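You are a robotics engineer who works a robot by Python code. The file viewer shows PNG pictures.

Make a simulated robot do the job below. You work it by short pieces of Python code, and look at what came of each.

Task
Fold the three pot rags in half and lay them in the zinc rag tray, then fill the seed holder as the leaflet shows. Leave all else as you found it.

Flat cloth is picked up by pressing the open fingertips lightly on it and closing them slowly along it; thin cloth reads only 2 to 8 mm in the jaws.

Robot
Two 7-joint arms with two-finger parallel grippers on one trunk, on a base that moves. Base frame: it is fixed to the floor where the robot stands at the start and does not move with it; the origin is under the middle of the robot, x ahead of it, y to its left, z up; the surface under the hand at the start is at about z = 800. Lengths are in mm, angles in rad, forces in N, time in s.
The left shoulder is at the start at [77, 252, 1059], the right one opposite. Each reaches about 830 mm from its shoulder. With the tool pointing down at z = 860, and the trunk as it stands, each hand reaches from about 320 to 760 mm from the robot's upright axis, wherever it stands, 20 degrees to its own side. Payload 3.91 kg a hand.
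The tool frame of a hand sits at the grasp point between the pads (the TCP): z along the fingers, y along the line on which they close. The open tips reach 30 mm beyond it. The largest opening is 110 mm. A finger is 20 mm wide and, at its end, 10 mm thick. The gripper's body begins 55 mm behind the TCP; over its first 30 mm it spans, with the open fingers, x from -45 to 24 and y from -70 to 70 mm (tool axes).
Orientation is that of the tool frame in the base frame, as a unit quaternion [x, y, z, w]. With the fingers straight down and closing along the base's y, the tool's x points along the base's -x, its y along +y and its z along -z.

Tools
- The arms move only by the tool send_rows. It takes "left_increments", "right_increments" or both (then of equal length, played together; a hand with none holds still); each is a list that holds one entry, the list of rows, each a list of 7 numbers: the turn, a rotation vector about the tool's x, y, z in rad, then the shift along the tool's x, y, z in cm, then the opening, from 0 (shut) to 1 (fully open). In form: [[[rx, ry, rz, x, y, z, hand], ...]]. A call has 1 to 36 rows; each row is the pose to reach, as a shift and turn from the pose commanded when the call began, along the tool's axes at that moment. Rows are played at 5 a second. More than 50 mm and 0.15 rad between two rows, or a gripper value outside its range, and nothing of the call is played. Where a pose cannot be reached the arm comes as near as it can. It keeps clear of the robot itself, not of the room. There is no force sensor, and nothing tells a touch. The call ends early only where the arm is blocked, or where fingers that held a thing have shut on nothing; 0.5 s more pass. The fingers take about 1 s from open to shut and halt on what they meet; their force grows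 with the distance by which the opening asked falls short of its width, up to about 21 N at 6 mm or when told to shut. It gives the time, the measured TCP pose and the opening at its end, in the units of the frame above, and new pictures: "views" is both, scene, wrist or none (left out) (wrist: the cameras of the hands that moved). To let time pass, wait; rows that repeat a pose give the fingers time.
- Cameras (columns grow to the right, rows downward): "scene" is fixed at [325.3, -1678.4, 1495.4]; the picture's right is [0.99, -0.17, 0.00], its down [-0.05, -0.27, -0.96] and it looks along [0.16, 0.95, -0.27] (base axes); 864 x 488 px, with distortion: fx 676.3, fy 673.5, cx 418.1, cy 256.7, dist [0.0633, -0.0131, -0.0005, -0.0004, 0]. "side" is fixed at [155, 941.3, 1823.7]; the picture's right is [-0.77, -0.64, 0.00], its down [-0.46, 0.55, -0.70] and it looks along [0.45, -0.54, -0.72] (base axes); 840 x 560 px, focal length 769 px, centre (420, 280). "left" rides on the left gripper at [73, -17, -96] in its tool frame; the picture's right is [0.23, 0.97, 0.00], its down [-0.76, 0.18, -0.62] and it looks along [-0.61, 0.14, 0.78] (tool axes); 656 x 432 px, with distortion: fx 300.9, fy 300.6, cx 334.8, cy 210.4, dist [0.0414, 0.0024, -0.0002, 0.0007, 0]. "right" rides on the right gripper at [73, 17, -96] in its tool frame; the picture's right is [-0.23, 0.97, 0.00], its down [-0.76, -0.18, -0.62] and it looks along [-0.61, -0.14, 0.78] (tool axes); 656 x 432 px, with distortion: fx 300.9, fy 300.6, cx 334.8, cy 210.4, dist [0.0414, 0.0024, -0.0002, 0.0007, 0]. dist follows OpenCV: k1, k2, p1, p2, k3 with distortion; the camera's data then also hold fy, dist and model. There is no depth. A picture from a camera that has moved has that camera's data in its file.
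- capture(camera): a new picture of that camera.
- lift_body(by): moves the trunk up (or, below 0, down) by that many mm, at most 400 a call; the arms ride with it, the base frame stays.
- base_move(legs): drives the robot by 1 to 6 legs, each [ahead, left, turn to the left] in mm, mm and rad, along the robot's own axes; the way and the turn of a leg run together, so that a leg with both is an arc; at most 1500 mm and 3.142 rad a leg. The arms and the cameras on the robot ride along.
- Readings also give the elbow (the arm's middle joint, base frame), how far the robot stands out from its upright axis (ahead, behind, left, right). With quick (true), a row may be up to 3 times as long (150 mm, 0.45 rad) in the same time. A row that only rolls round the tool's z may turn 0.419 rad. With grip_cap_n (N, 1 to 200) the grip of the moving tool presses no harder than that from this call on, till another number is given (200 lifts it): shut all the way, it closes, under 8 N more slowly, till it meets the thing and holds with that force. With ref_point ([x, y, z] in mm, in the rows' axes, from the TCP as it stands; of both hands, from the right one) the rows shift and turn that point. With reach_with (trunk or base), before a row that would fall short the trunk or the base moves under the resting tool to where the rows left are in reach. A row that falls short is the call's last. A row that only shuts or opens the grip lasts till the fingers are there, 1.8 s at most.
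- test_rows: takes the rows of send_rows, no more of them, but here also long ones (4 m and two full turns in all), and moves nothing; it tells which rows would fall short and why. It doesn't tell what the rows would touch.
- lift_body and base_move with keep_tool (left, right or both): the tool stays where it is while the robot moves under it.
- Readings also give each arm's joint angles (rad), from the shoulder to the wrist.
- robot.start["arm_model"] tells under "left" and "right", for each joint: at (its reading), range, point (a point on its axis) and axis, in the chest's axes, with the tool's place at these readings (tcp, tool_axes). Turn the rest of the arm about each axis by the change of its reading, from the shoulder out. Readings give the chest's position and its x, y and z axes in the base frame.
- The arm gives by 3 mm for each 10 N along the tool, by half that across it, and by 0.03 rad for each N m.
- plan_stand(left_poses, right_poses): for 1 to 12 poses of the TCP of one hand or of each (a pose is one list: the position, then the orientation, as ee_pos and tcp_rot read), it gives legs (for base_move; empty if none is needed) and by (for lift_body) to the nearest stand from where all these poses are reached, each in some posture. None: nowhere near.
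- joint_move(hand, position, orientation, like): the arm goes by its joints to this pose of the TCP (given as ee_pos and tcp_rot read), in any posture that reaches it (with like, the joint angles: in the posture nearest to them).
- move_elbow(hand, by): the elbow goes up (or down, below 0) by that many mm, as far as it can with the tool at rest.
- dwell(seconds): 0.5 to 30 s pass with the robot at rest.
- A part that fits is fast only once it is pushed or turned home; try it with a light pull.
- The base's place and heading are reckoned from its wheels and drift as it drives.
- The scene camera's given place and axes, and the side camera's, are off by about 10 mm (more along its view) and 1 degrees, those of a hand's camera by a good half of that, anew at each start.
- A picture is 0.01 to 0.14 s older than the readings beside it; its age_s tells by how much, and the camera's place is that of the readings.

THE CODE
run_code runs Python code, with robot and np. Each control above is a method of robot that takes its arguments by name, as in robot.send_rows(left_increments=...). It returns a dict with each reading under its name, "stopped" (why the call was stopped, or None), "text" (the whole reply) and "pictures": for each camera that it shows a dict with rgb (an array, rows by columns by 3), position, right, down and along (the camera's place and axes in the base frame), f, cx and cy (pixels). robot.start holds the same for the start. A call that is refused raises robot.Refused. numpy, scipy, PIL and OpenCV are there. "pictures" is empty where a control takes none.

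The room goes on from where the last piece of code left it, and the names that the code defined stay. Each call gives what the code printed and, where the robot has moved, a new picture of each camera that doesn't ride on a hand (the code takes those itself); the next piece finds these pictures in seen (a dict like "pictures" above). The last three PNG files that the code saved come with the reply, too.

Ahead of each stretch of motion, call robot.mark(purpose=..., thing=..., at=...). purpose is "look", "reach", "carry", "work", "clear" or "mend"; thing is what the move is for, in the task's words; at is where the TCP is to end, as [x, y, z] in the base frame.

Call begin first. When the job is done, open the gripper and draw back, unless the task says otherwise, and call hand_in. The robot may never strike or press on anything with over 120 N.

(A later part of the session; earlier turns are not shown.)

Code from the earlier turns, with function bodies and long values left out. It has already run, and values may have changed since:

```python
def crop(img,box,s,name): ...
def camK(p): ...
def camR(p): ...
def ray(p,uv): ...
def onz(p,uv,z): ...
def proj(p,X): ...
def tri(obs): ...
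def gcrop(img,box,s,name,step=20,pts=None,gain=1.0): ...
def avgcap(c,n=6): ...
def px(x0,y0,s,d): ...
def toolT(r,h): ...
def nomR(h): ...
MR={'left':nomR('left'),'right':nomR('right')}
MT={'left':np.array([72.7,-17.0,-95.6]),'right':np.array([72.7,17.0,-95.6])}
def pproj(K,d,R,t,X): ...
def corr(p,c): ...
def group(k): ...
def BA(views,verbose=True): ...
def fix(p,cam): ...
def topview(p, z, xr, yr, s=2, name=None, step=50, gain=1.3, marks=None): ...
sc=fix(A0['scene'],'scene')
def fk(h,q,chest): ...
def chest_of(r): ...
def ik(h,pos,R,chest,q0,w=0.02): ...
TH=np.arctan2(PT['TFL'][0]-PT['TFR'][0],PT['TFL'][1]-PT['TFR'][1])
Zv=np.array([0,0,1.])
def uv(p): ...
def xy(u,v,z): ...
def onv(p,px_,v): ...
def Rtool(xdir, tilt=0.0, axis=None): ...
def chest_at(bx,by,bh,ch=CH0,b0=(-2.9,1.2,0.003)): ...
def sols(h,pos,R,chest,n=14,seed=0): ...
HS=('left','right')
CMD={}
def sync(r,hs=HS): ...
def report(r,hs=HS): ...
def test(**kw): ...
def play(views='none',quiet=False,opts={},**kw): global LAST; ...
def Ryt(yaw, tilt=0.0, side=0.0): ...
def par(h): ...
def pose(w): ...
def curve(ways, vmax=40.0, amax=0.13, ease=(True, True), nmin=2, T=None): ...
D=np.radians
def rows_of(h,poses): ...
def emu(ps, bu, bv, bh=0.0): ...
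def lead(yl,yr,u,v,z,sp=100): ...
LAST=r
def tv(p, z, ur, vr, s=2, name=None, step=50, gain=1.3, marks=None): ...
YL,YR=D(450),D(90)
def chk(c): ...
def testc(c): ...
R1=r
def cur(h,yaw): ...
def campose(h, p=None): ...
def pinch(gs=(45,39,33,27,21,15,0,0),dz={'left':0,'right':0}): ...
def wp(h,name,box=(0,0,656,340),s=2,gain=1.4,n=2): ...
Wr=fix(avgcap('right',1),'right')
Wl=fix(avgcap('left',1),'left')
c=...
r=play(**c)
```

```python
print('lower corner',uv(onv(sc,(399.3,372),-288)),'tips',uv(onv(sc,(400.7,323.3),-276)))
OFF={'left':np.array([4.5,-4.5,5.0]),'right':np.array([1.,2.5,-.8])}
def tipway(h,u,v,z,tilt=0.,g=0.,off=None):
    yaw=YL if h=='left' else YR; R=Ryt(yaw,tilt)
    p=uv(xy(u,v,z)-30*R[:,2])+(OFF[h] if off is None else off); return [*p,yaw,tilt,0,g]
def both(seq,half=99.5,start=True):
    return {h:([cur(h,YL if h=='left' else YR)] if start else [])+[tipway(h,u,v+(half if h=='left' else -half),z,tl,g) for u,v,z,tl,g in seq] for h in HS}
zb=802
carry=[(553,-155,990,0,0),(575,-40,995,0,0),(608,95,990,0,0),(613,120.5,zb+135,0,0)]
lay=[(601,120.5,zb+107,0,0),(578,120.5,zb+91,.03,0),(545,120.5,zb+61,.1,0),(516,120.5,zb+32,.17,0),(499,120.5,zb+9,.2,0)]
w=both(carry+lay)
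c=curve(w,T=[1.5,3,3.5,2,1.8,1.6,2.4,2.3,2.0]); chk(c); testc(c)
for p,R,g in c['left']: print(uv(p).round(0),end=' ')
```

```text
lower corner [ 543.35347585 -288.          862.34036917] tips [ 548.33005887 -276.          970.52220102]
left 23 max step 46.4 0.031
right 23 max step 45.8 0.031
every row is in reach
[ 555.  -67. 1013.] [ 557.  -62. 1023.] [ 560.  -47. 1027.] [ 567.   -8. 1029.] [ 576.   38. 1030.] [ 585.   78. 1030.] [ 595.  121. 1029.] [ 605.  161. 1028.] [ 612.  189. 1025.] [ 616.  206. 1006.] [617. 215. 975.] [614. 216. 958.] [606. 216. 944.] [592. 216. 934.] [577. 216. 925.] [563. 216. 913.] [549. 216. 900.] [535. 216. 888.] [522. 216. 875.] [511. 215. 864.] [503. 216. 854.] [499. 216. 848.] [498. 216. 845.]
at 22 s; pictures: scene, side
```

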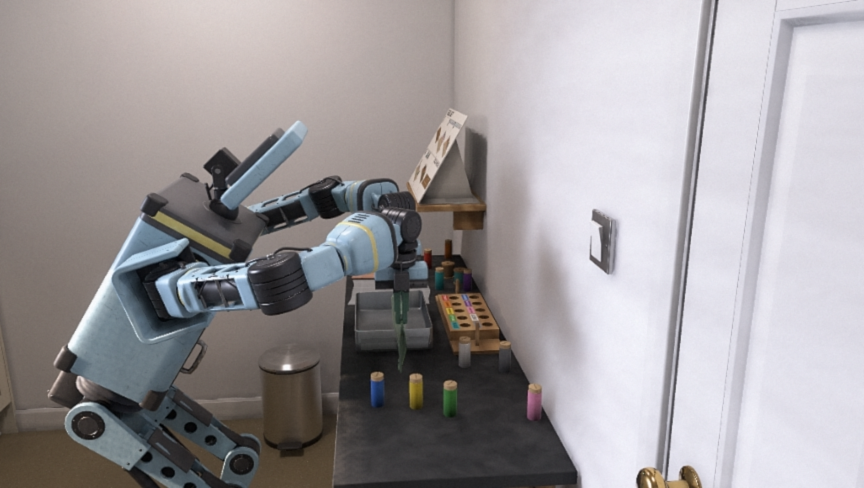

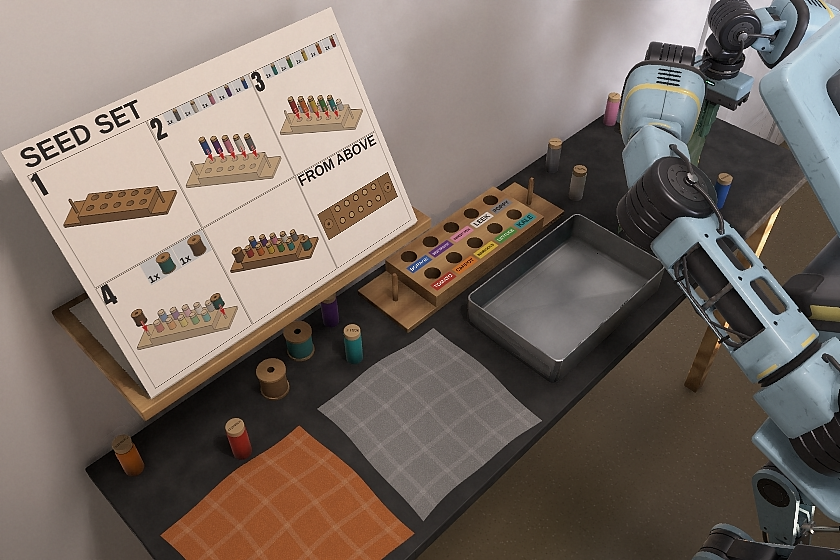

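```python
lay=[(601,120.5,zb+104,0,0),(578,120.5,zb+88,.03,0),(546,120.5,zb+59,.1,0),(518,120.5,zb+31,.17,0),(501,120.5,zb+9,.2,0)]
carry=[(553,-158,990,0,0),(575,-40,995,0,0),(608,100,990,0,0),(613,120.5,zb+132,0,0)]
c=curve(both(carry+lay),T=[2,3.5,4,2.4,2,1.7,2.4,2.3,2.0]); chk(c)
robot.mark(purpose='carry',thing='green pot rag',at=[float(a) for a in c['left'][-1][0]])
r=play(**c)
wp('left','a.png');wp('right','b.png');
```

```text
left 25 max step 42.0 0.031
right 25 max step 41.6 0.031
t 27.1 stopped None
left uv [499.2 214.7 846.1] dev [-0.4 -0.8  0.7] rot [-0.001  0.003  0.002] w 2.4 q [2.374, 0.829, -1.941, 2.037, -1.705, 1.253, 2.798] elb [ 318.  479. 1105.]
right uv [496.5  23.3 839.5] dev [ 0.5 -0.2 -0.1] rot [-0.002  0.004 -0.004] w 2.4 q [2.257, 0.154, -1.801, 1.681, -1.676, 1.34, -0.019] elb [ 409. -274. 1091.]
at 27 s; pictures: scene, side, a.png, b.png
```

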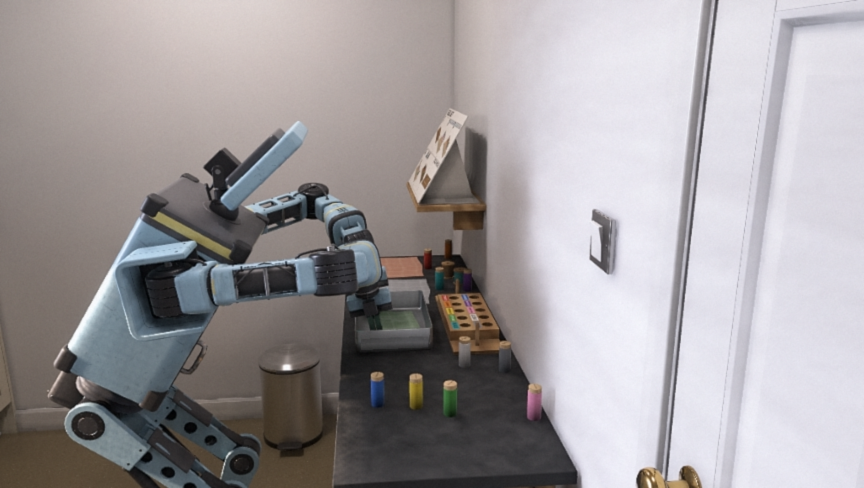

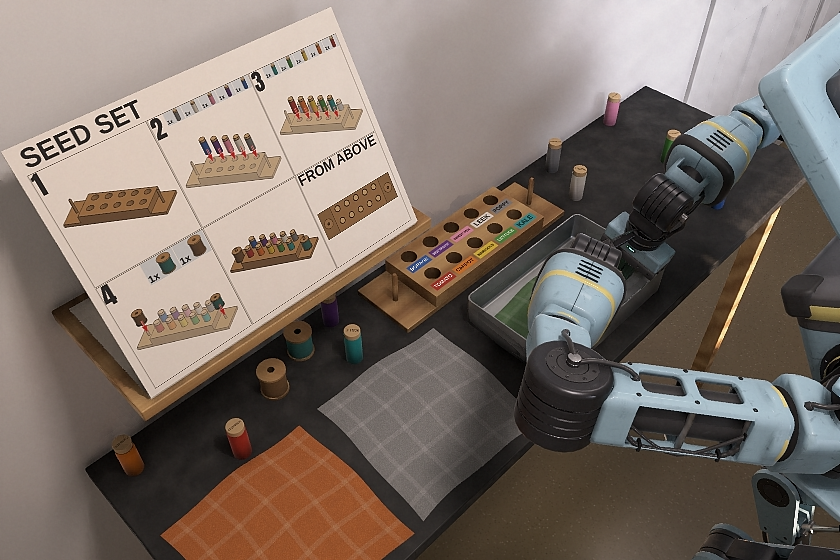

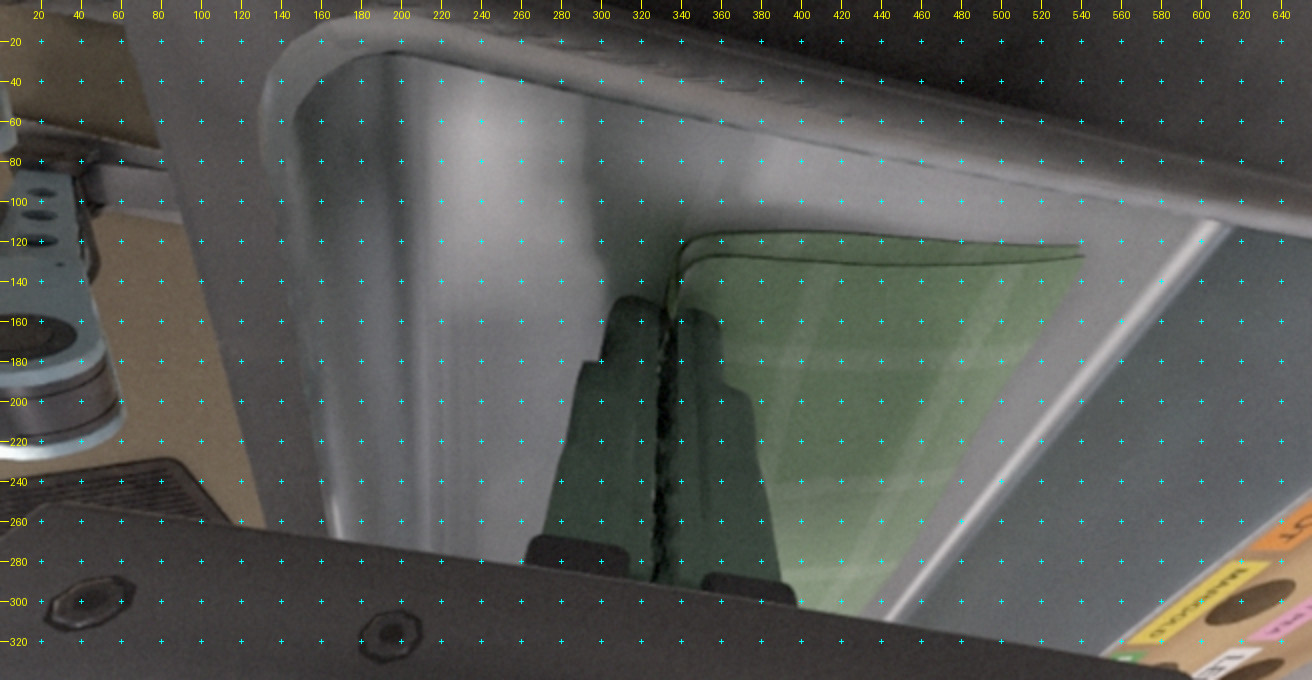

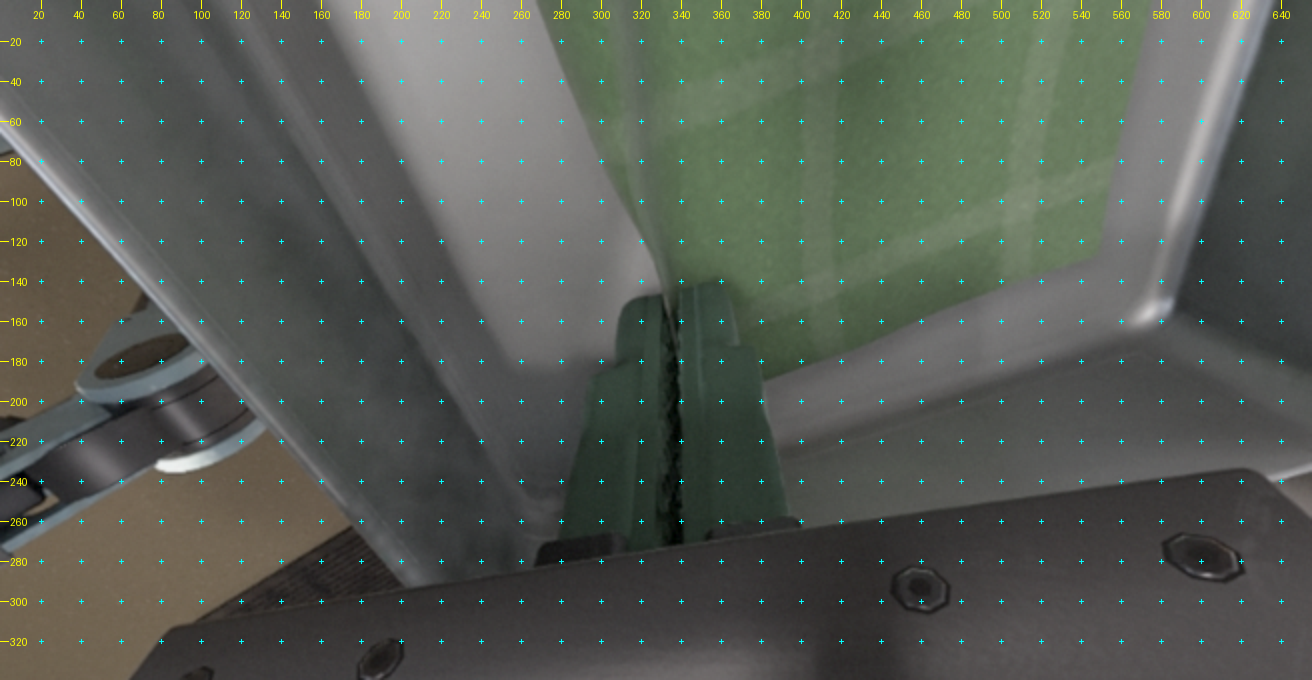

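```python
def release(zb,u0=501,v0=120.5):
    seq=[(u0-1,v0,zb+9.5,.2,20),(u0-2,v0,zb+10,.2,22),(u0-3,v0,zb+11,.2,22),(u0-6,v0,zb+15,.2,22),(u0-9,v0,zb+24,.19,22),(u0-9,v0,zb+42,.16,22),(u0-2,v0,max(zb+60,872),.11,30),(u0+15,v0,895,.05,42),(u0+30,v0,905,.0,52),(u0+36,v0,907,.0,52)]
    w=both(seq,start=False); return {h:[pose(x) for x in w[h]] for h in w}
c=release(zb); chk(c)
robot.mark(purpose='clear',thing='green pot rag',at=[float(a) for a in c['left'][-1][0]])
r=play(**c)
wp('left','a.png');wp('right','b.png');
```

```text
left 10 max step 29.8 0.06
right 10 max step 29.8 0.06
t 29.6 stopped None
left uv [541.5 215.1 942.2] dev [ 0.  -0.4  0.2] rot [ 0.003  0.003 -0.002] w 52.2 q [2.477, 0.703, -1.829, 1.682, -1.316, 1.513, 2.506] elb [ 337.  445. 1143.]
right uv [537.6  23.4 936.3] dev [-0.4 -0.1  0.1] rot [ 0.001 -0.004 -0.   ] w 52.2 q [2.33, 0.103, -1.641, 1.337, -1.374, 1.566, -0.342] elb [ 406. -256. 1121.]
at 30 s; pictures: scene, side, a.png, b.png
```

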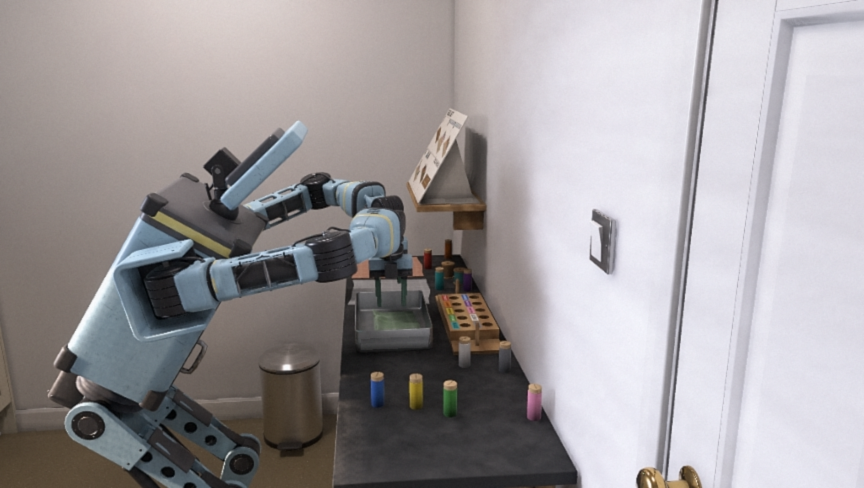

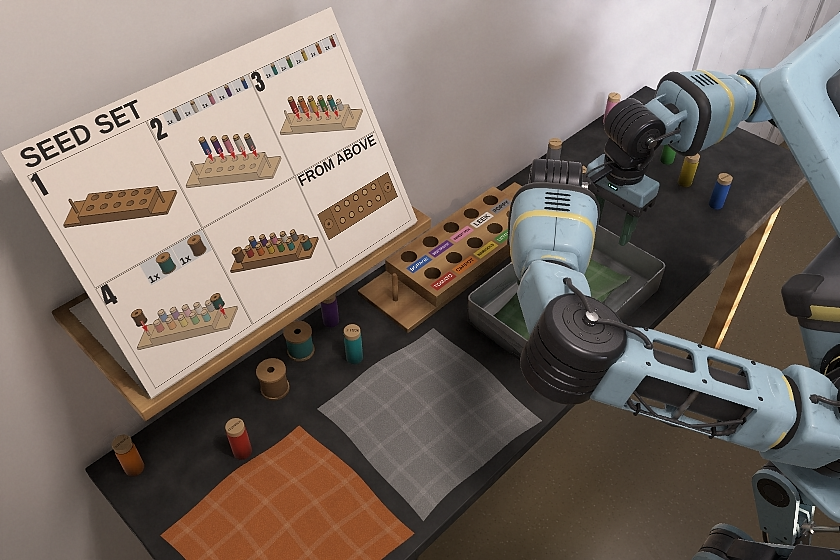

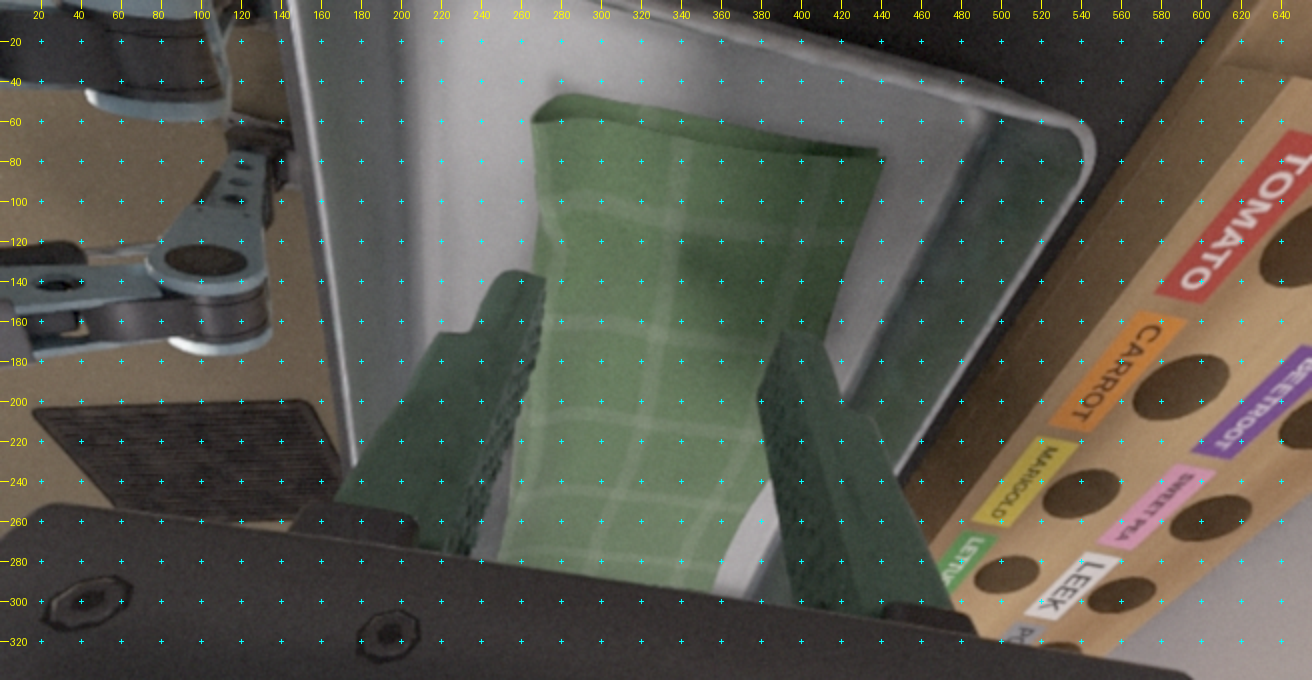

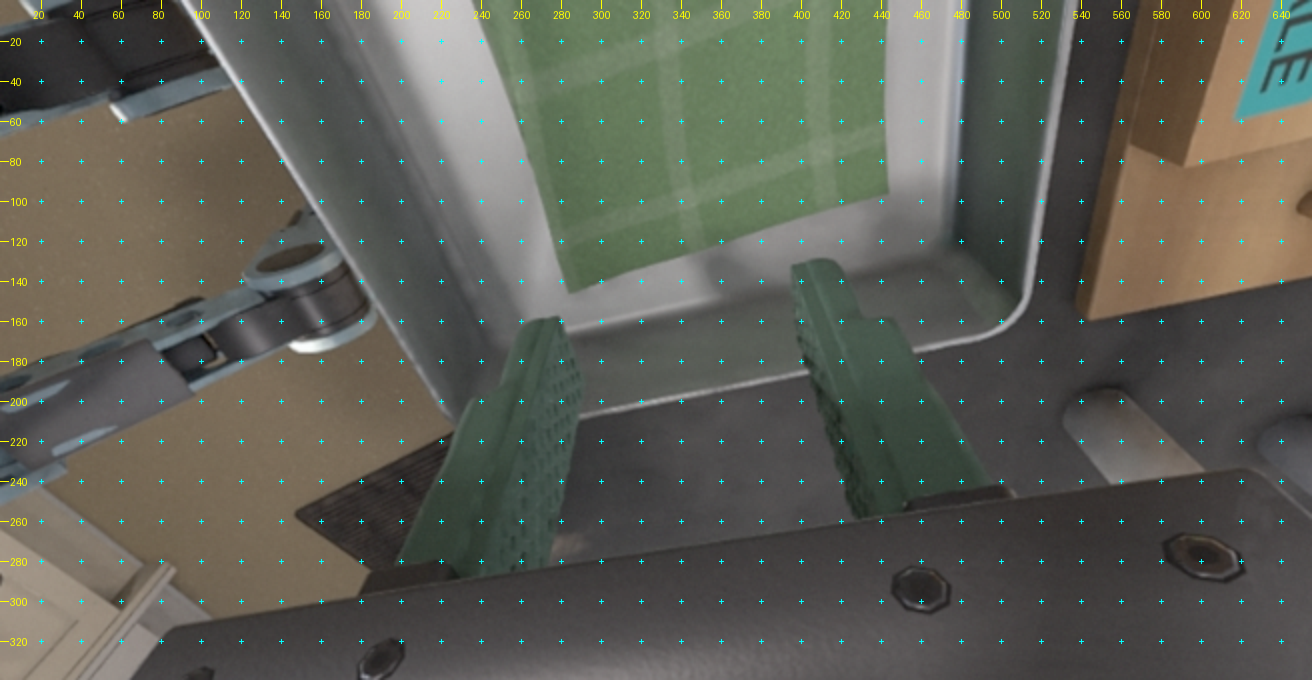

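```python
W2={h:avgcap(h,4) for h in HS}; SD2=avgcap('side'); SC2=avgcap('scene')
Wl=fix(W2['left'],'left'); Wr=fix(W2['right'],'right')
tv(Wl,809,(430,700),(-50,300),3,'a.png',step=25)
gcrop(SC2,(345,280,445,360),10,'b.png',step=10,gain=1.3)
tv(fix(SD2,'side'),801.2,(400,720),(300,880),2.5,'c.png',step=25)
print(uv(onz(Wr,(568/2-.5,293/2-.5),808)),uv(onz(Wr,(888/2-.5,192/2-.5),805)))
for st in((0,290),(0,305)):
    L=[];Rr=[]
    for u,v,z,tl in[(540,st[1]+120,905,0),(550,454,800,0),(550,454,990,0),(560,300,995,0),(590,135,990,0),(610,120.5,942,0),(501,120.5,830,.2)]:
        L.append(pose(tipway('left',u,v+99.5,z,tl))); Rr.append(pose(tipway('right',u,v-99.5,z,tl)))
    print(st); test(left=emu(L,*st),right=emu(Rr,*st))
```

```text
[486.86070221  -5.3200293  808.        ] [612.82587163   3.98751272 805.        ]
(0, 290)
left hand would fall short: row 5, 6 (row 5: the arm would meet the robot's body; short by 5.0 mm and 0.0 rad; the last pose is in reach with the trunk moved by 50.0 mm; with reach_with the robot looks for a place from which the rows are in reach)
(0, 305)
left hand would fall short: row 5, 6 (row 5: the arm would meet the robot's body; short by 18.0 mm and 0.0 rad; the last pose is in reach with the trunk moved by 50.0 mm; with reach_with the robot looks for a place from which the rows are in reach)
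at 30 s; pictures: scene, side, a.png, b.png, c.png
```

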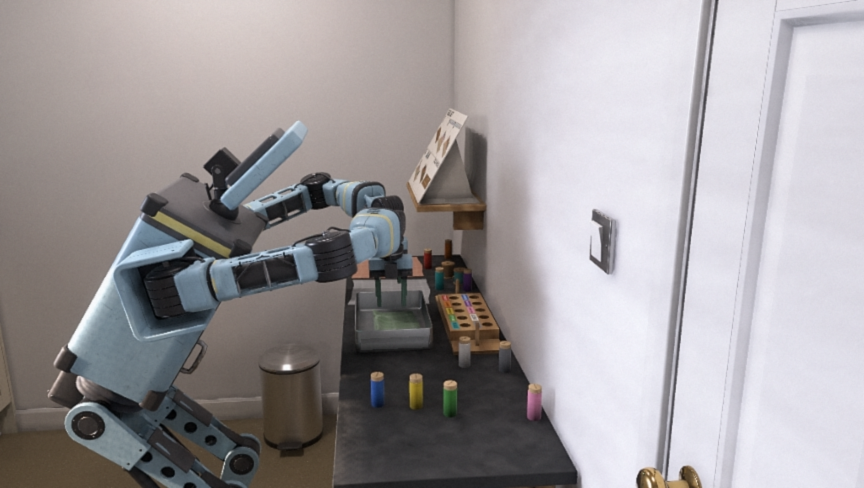

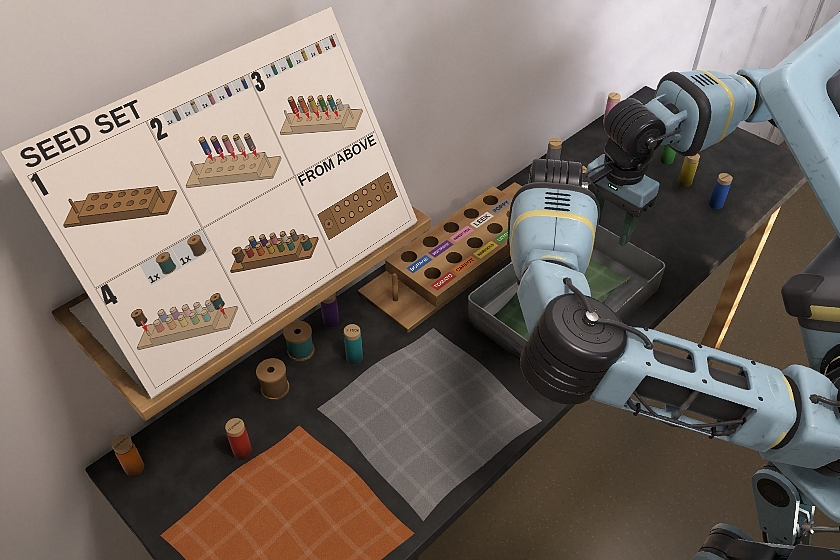

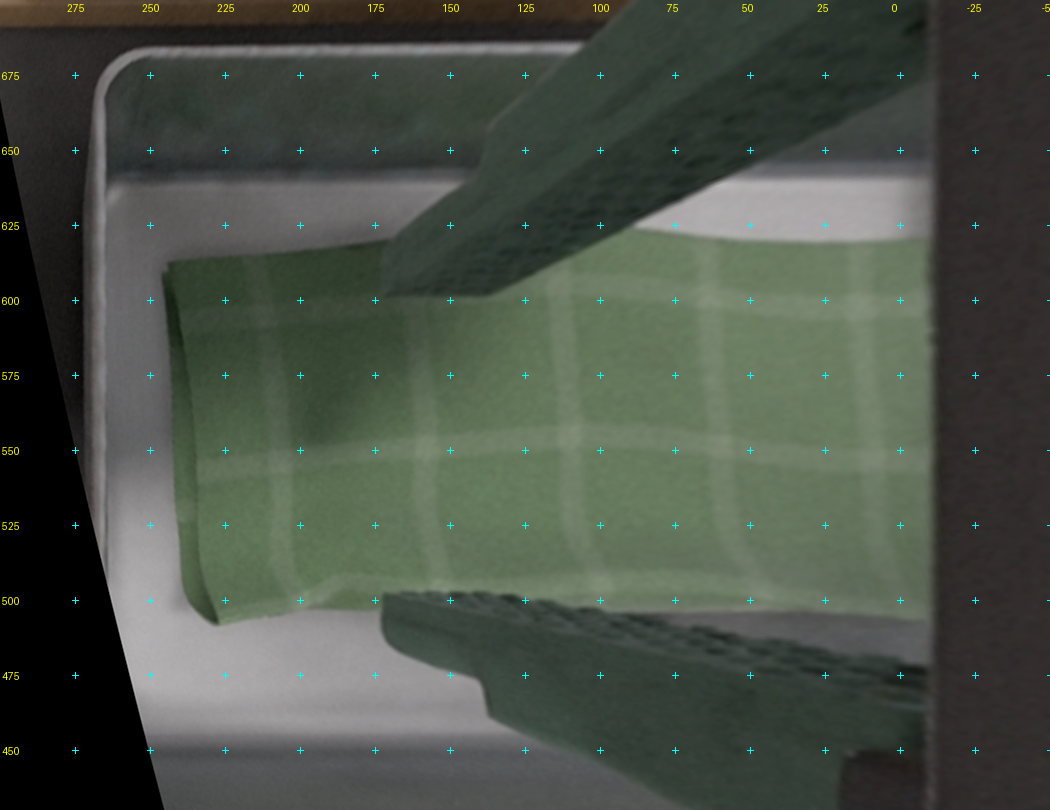

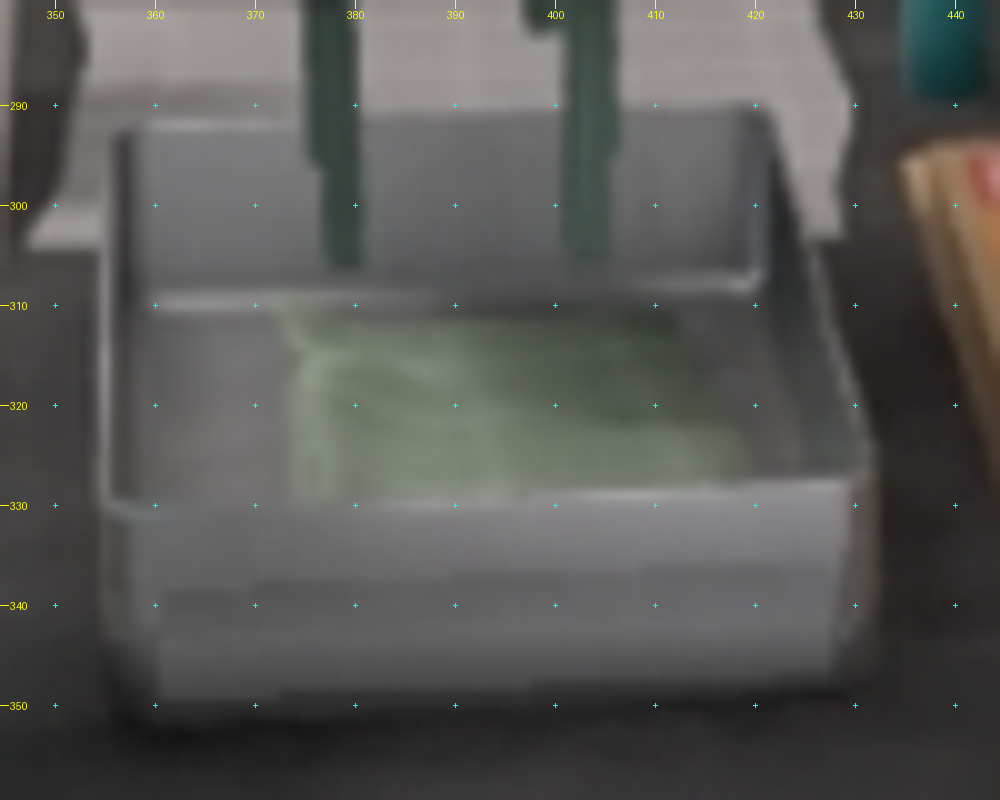

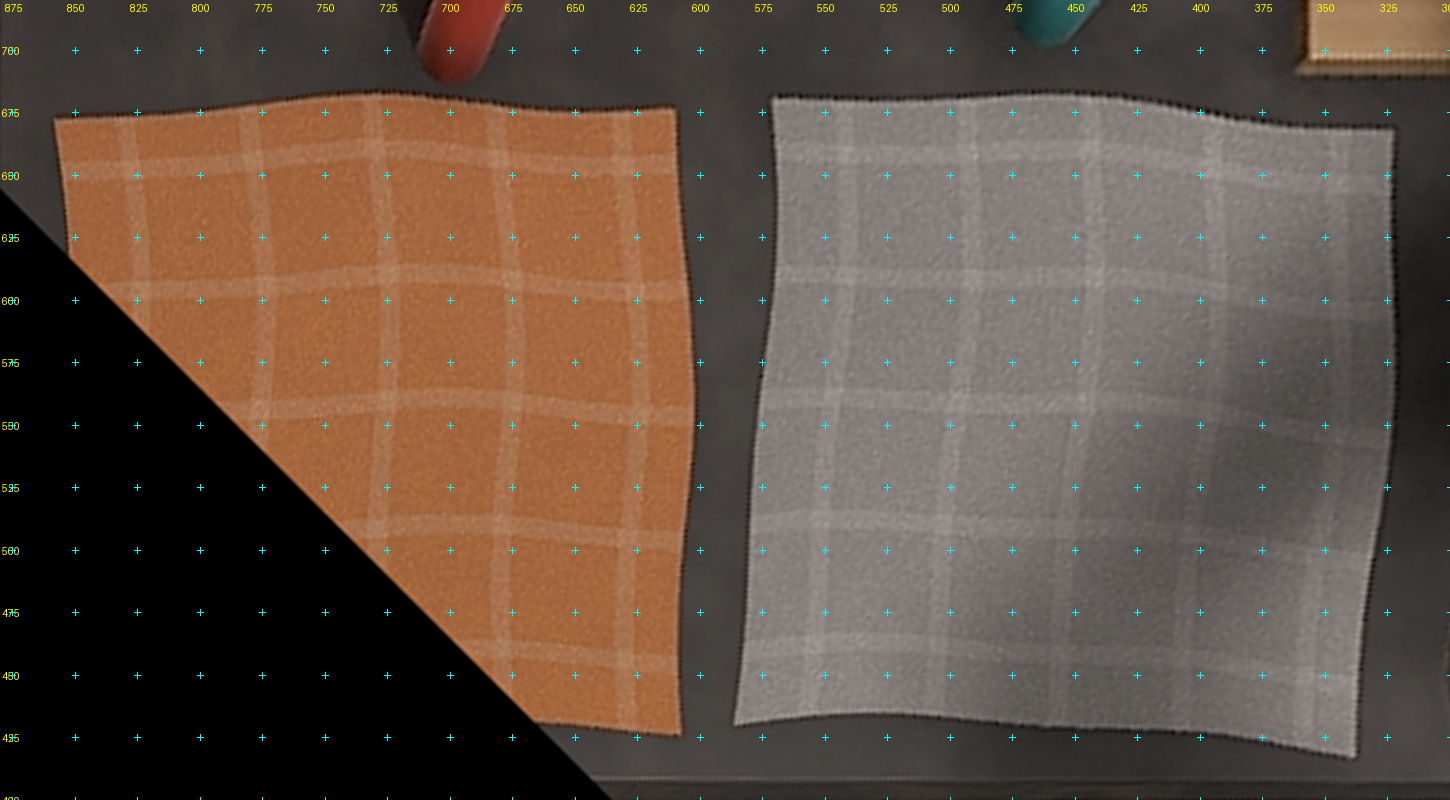

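```python
for st in((20,285),(40,285),(60,285),(40,275)):
    L=[];Rr=[]
    for u,v,z,tl in[(540+st[0],st[1]+120,905,0),(550,449,800,0),(550,445,990,0),(560,300,995,0),(595,135,990,0),(608,120.5,942,0),(570,120.5,885,.05),(501,120.5,830,.2),(520,120.5,900,.05)]:
        L.append(pose(tipway('left',u,v+99.5,z,tl))); Rr.append(pose(tipway('right',u,v-99.5,z,tl)))
    print(st); test(left=emu(L,*st),right=emu(Rr,*st))
```

```text
(20, 285)
every row is in reach
(40, 285)
every row is in reach
(60, 285)
left hand would fall short: row 8 (row 8: the arm would meet the robot's body; short by 19.0 mm and 0.035 rad; the last pose is in reach with the trunk moved by 150.0 mm; with reach_with the robot looks for a place from which the rows are in reach)
(40, 275)
every row is in reach
at 30 s; pictures: scene, side
```

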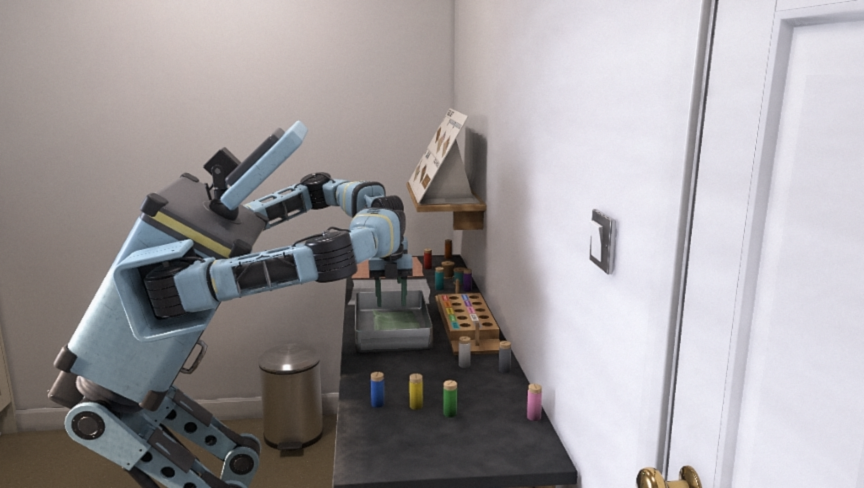

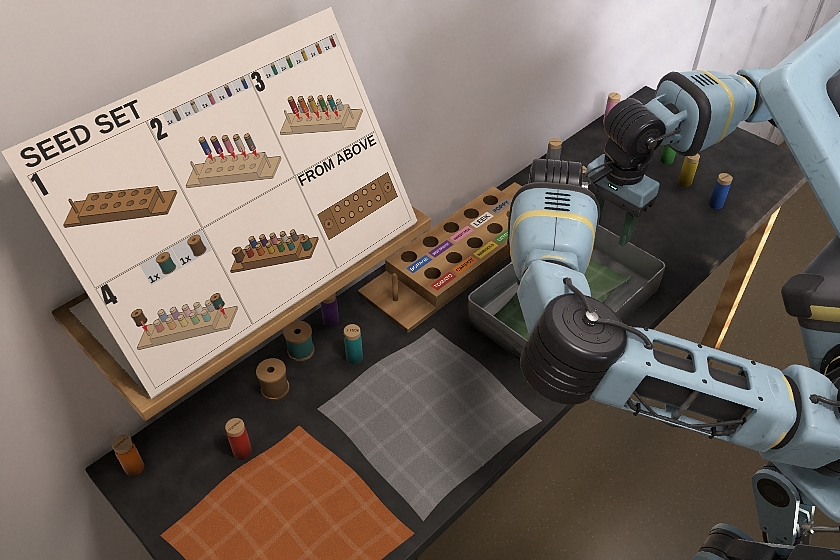

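```python
def base_uv(r=None):
    r=r or LAST; bx,by,bh=r['robot x, y, heading']; return np.r_[uv([bx,by,0])[:2],bh+TH]
def drive(bu,bv,bh=0.,**kw):
    global LAST
    u0,v0,h0=base_uv(); d=np.array([bu-u0,bv-v0]); dh=bh-h0
    # arc: body velocity constant
    a=h0+dh/2; k=1 if abs(dh)<1e-6 else (dh/2)/np.sin(dh/2)
    leg=[float(k*(np.cos(a)*d[0]+np.sin(a)*d[1])),float(k*(-np.sin(a)*d[0]+np.cos(a)*d[1])),float(dh)]
    r=robot.base_move(legs=[leg],**kw); LAST=r; sync(r)
    print('leg',np.round(leg,3),'stopped',r['stopped'],'base',base_uv().round(3),'out',r['stands out']); report(r); return r
robot.mark(purpose='reach',thing='grey pot rag',at=[float(a) for a in xy(560,545,848)])
r=drive(20,283)
W3={h:avgcap(h,3) for h in HS}
tv(fix(W3['left'],'left'),805,(380,800),(280,660),3,'a.png',step=25)
tv(fix(W3['right'],'right'),800,(380,800),(150,480),3,'b.png',step=25);
```

```text
leg [ 20.416 279.806  -0.005] stopped None base [ 20.938 276.813  -0.002] out [600.0, 310.0, 520.0, 320.0]
t 32.6 stopped None
left uv [563.5 490.6 941.6] dev [0. 0. 0.] rot [0. 0. 0.] w 52.2 q [2.477, 0.703, -1.829, 1.684, -1.318, 1.511, 2.508] elb [ 359.  721. 1143.]
right uv [559.8 298.9 936. ] dev [0. 0. 0.] rot [0. 0. 0.] w 52.2 q [2.33, 0.103, -1.642, 1.339, -1.375, 1.564, -0.34] elb [ 427.   19. 1121.]
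at 33 s; pictures: scene, side, a.png, b.png
```

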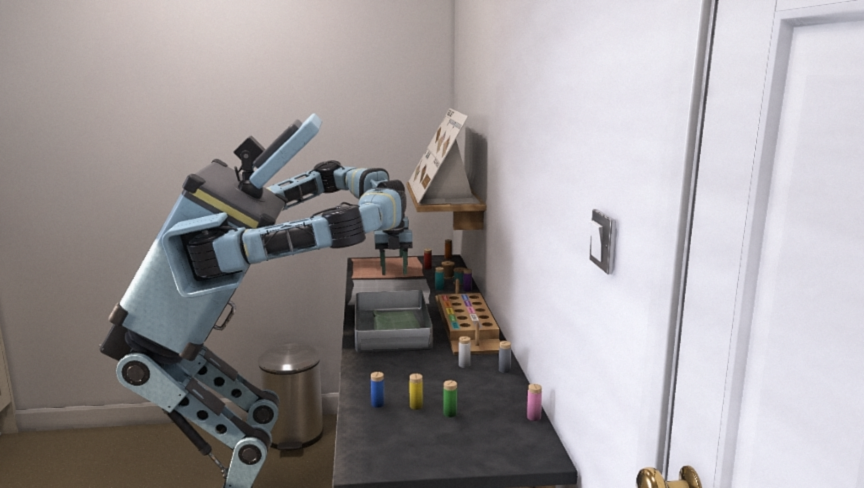

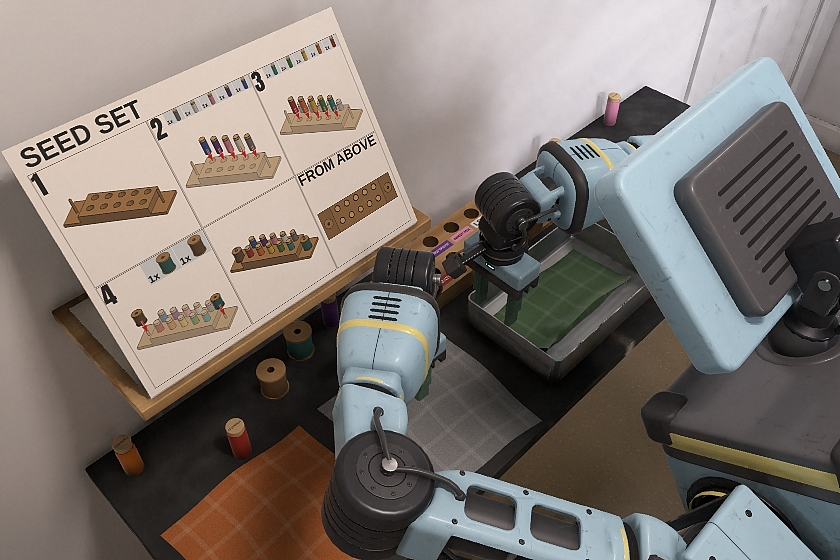

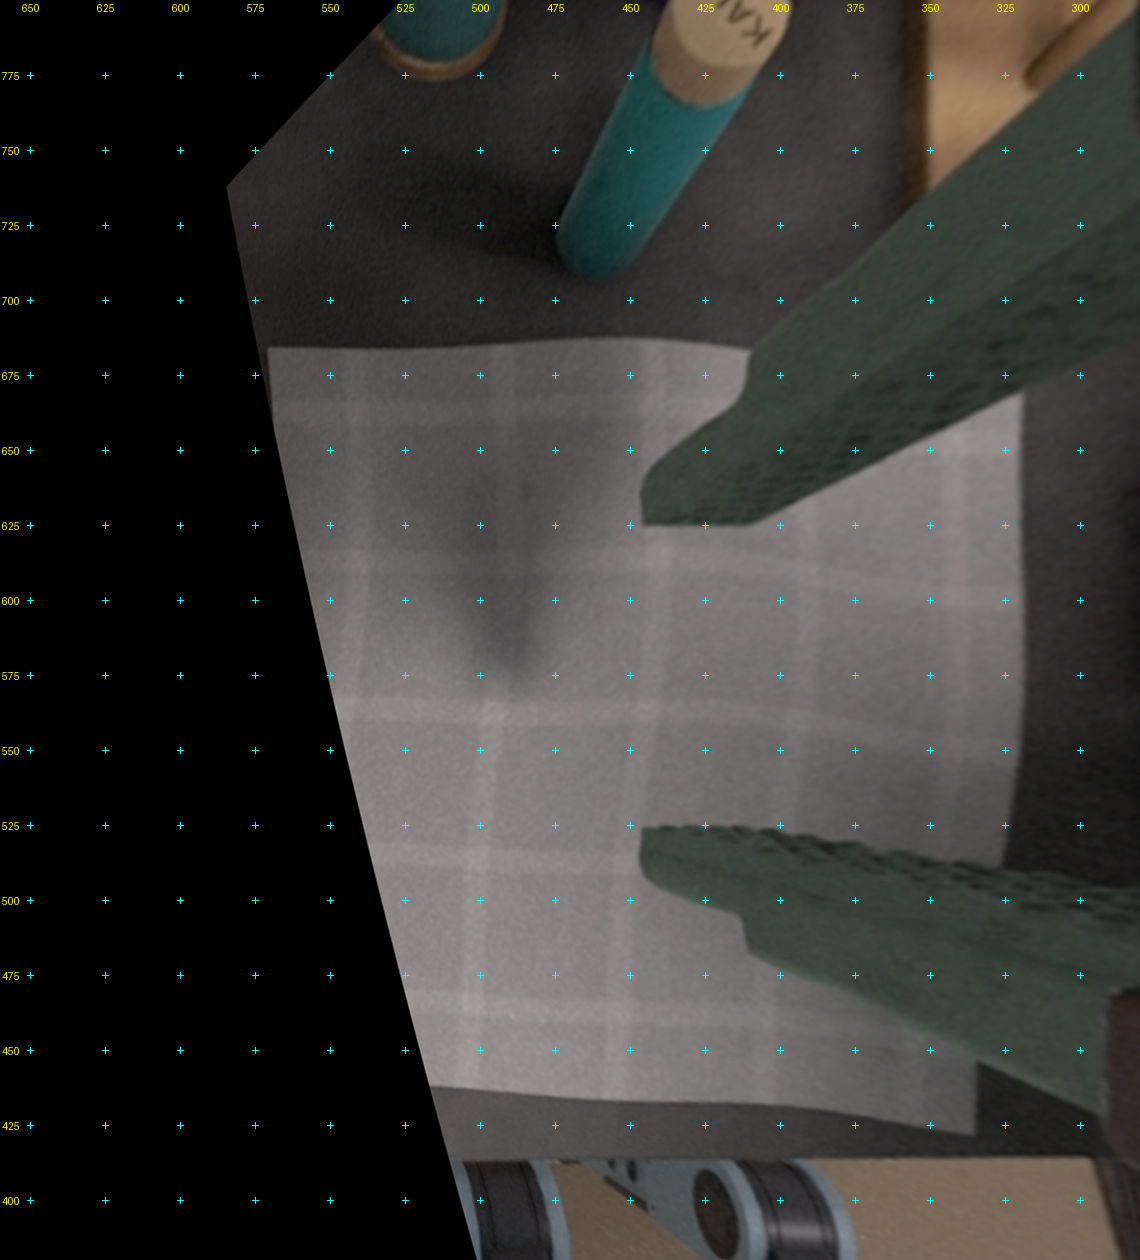

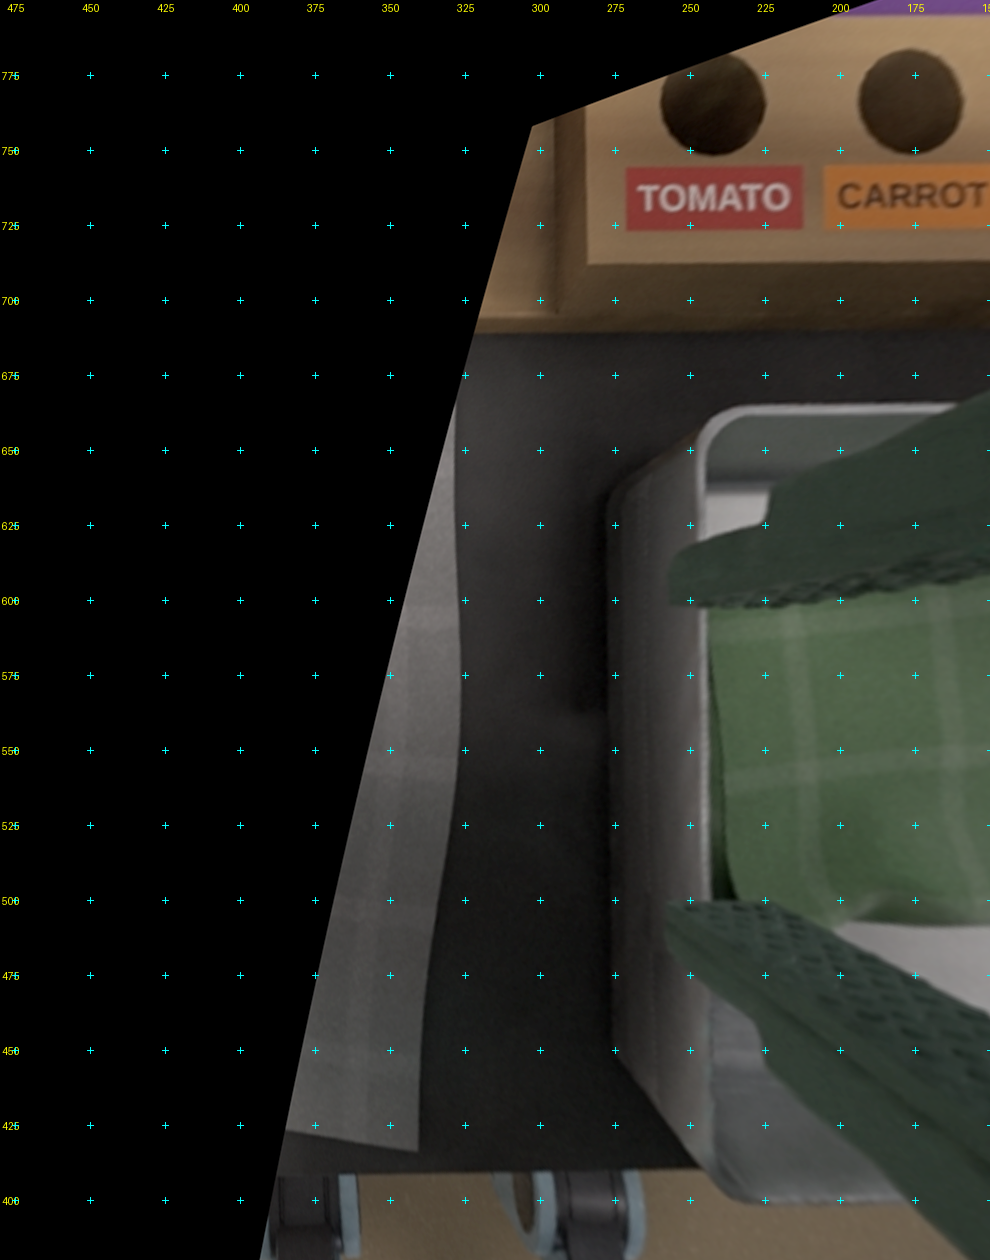

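```python
dy=D(-3.4)
c=curve({'left':[cur('left',YL),[560,535,895,YL+dy*.8,0,0,52],[560,547.5,846,YL+dy,0,0,52],[560,547.5,834.5,YL+dy,0,0,52]],
         'right':[cur('right',YR),[546,342,889,YR+dy*.8,0,0,52],[542.5,353,840,YR+dy,0,0,52],[542.5,353,828.5,YR+dy,0,0,52]]},T=[2.2,2.2,1.8]); chk(c)
robot.mark(purpose='reach',thing='grey pot rag',at=[float(a) for a in c['left'][-1][0]])
r=play(**c)
W4={h:avgcap(h,3) for h in HS}
for h in HS: print(h,uv(campose(h,W4[h])[0]-CMD[h][0]).round(1))
tv(fix(W4['left'],'left'),805.5,(400,720),(420,620),3,'a.png',step=25,marks=[uv(CMD['left'][0])])
tv(fix(W4['right'],'right'),799.5,(400,720),(280,480),3,'b.png',step=25,marks=[uv(CMD['right'][0])]);
```

```text
left 9 max step 24.3 0.018
right 9 max step 24.5 0.017
t 34.5 stopped None
left uv [559.5 548.2 836.4] dev [-0.5  0.7  1.9] rot [ 0.003 -0.003  0.004] w 52.2 q [2.313, 0.834, -1.918, 1.728, -1.489, 1.342, 2.379] elb [ 342.  756. 1093.]
right uv [542.  353.4 830.5] dev [-0.5  0.4  2. ] rot [0.    0.    0.007] w 51.9 q [2.164, -0.047, -1.738, 1.255, -1.491, 1.419, -0.225] elb [ 429.   70. 1064.]
left [-0.9  0.5  2. ]
right [ 0.9 -0.1  1.7]
at 35 s; pictures: scene, side, a.png, b.png
```

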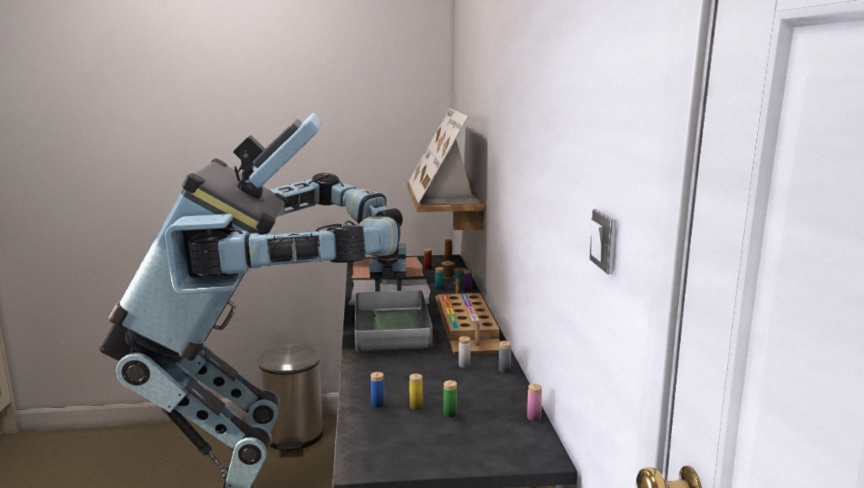

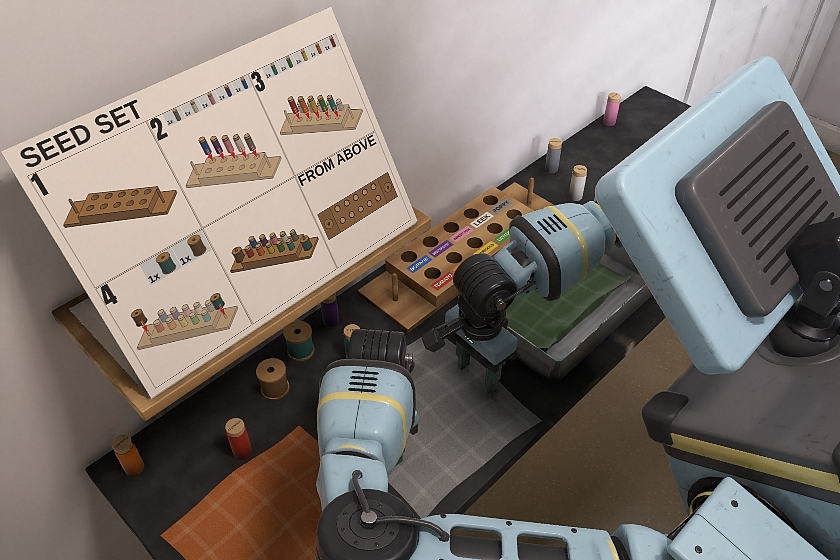

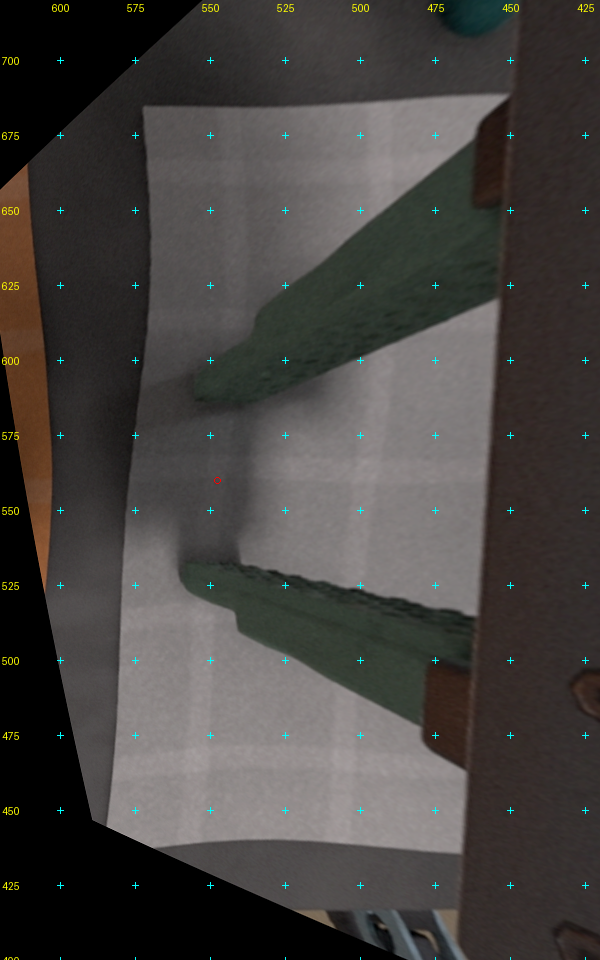

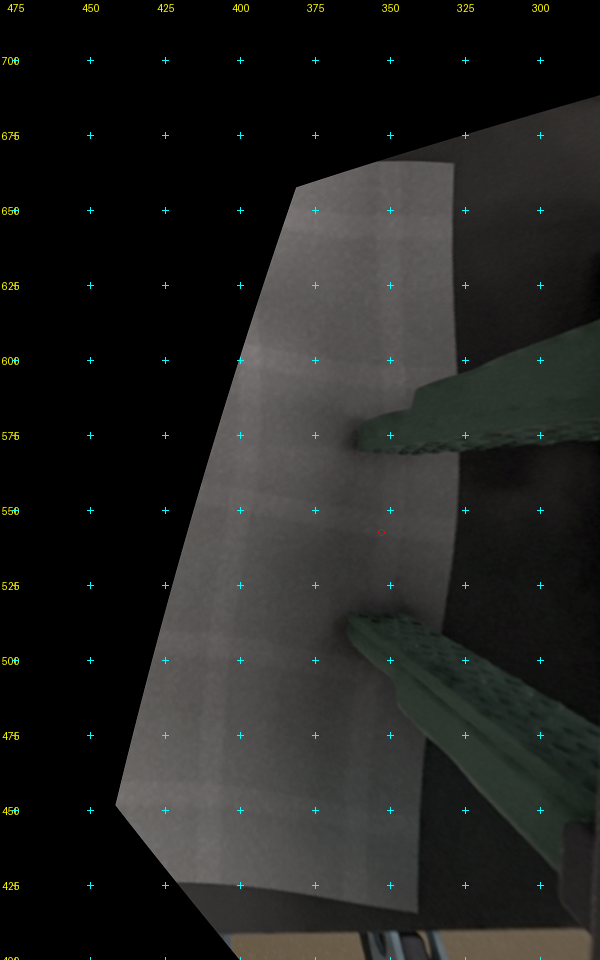

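```python
robot.mark(purpose='work',thing='grey pot rag',at=[float(a) for a in CMD['left'][0]])
def pinch(gs=(46,40,34,28,21,14,0)):
    return play(**{h:[(CMD[h][0],CMD[h][1],g) for g in gs] for h in HS})
r=pinch()
W4={h:avgcap(h,2) for h in HS}
tv(fix(W4['left'],'left'),805.5,(400,720),(420,620),3,'a.png',step=25,marks=[uv(CMD['left'][0])],gain=1.6)
tv(fix(W4['right'],'right'),799.5,(400,720),(280,480),3,'b.png',step=25,marks=[uv(CMD['right'][0])],gain=1.6);
```

```text
t 42.6 stopped None
left uv [559.7 547.  836.4] dev [-0.3 -0.5  1.9] rot [-0.003 -0.003 -0.003] w 4.5 q [2.311, 0.834, -1.913, 1.728, -1.485, 1.339, 2.37] elb [ 341.  756. 1093.]
right uv [541.9 353.6 830.4] dev [-0.6  0.6  1.9] rot [ 0.006  0.002 -0.003] w 3.0 q [2.161, -0.045, -1.737, 1.255, -1.489, 1.417, -0.22] elb [ 431.   69. 1064.]
at 43 s; pictures: scene, side, a.png, b.png
```

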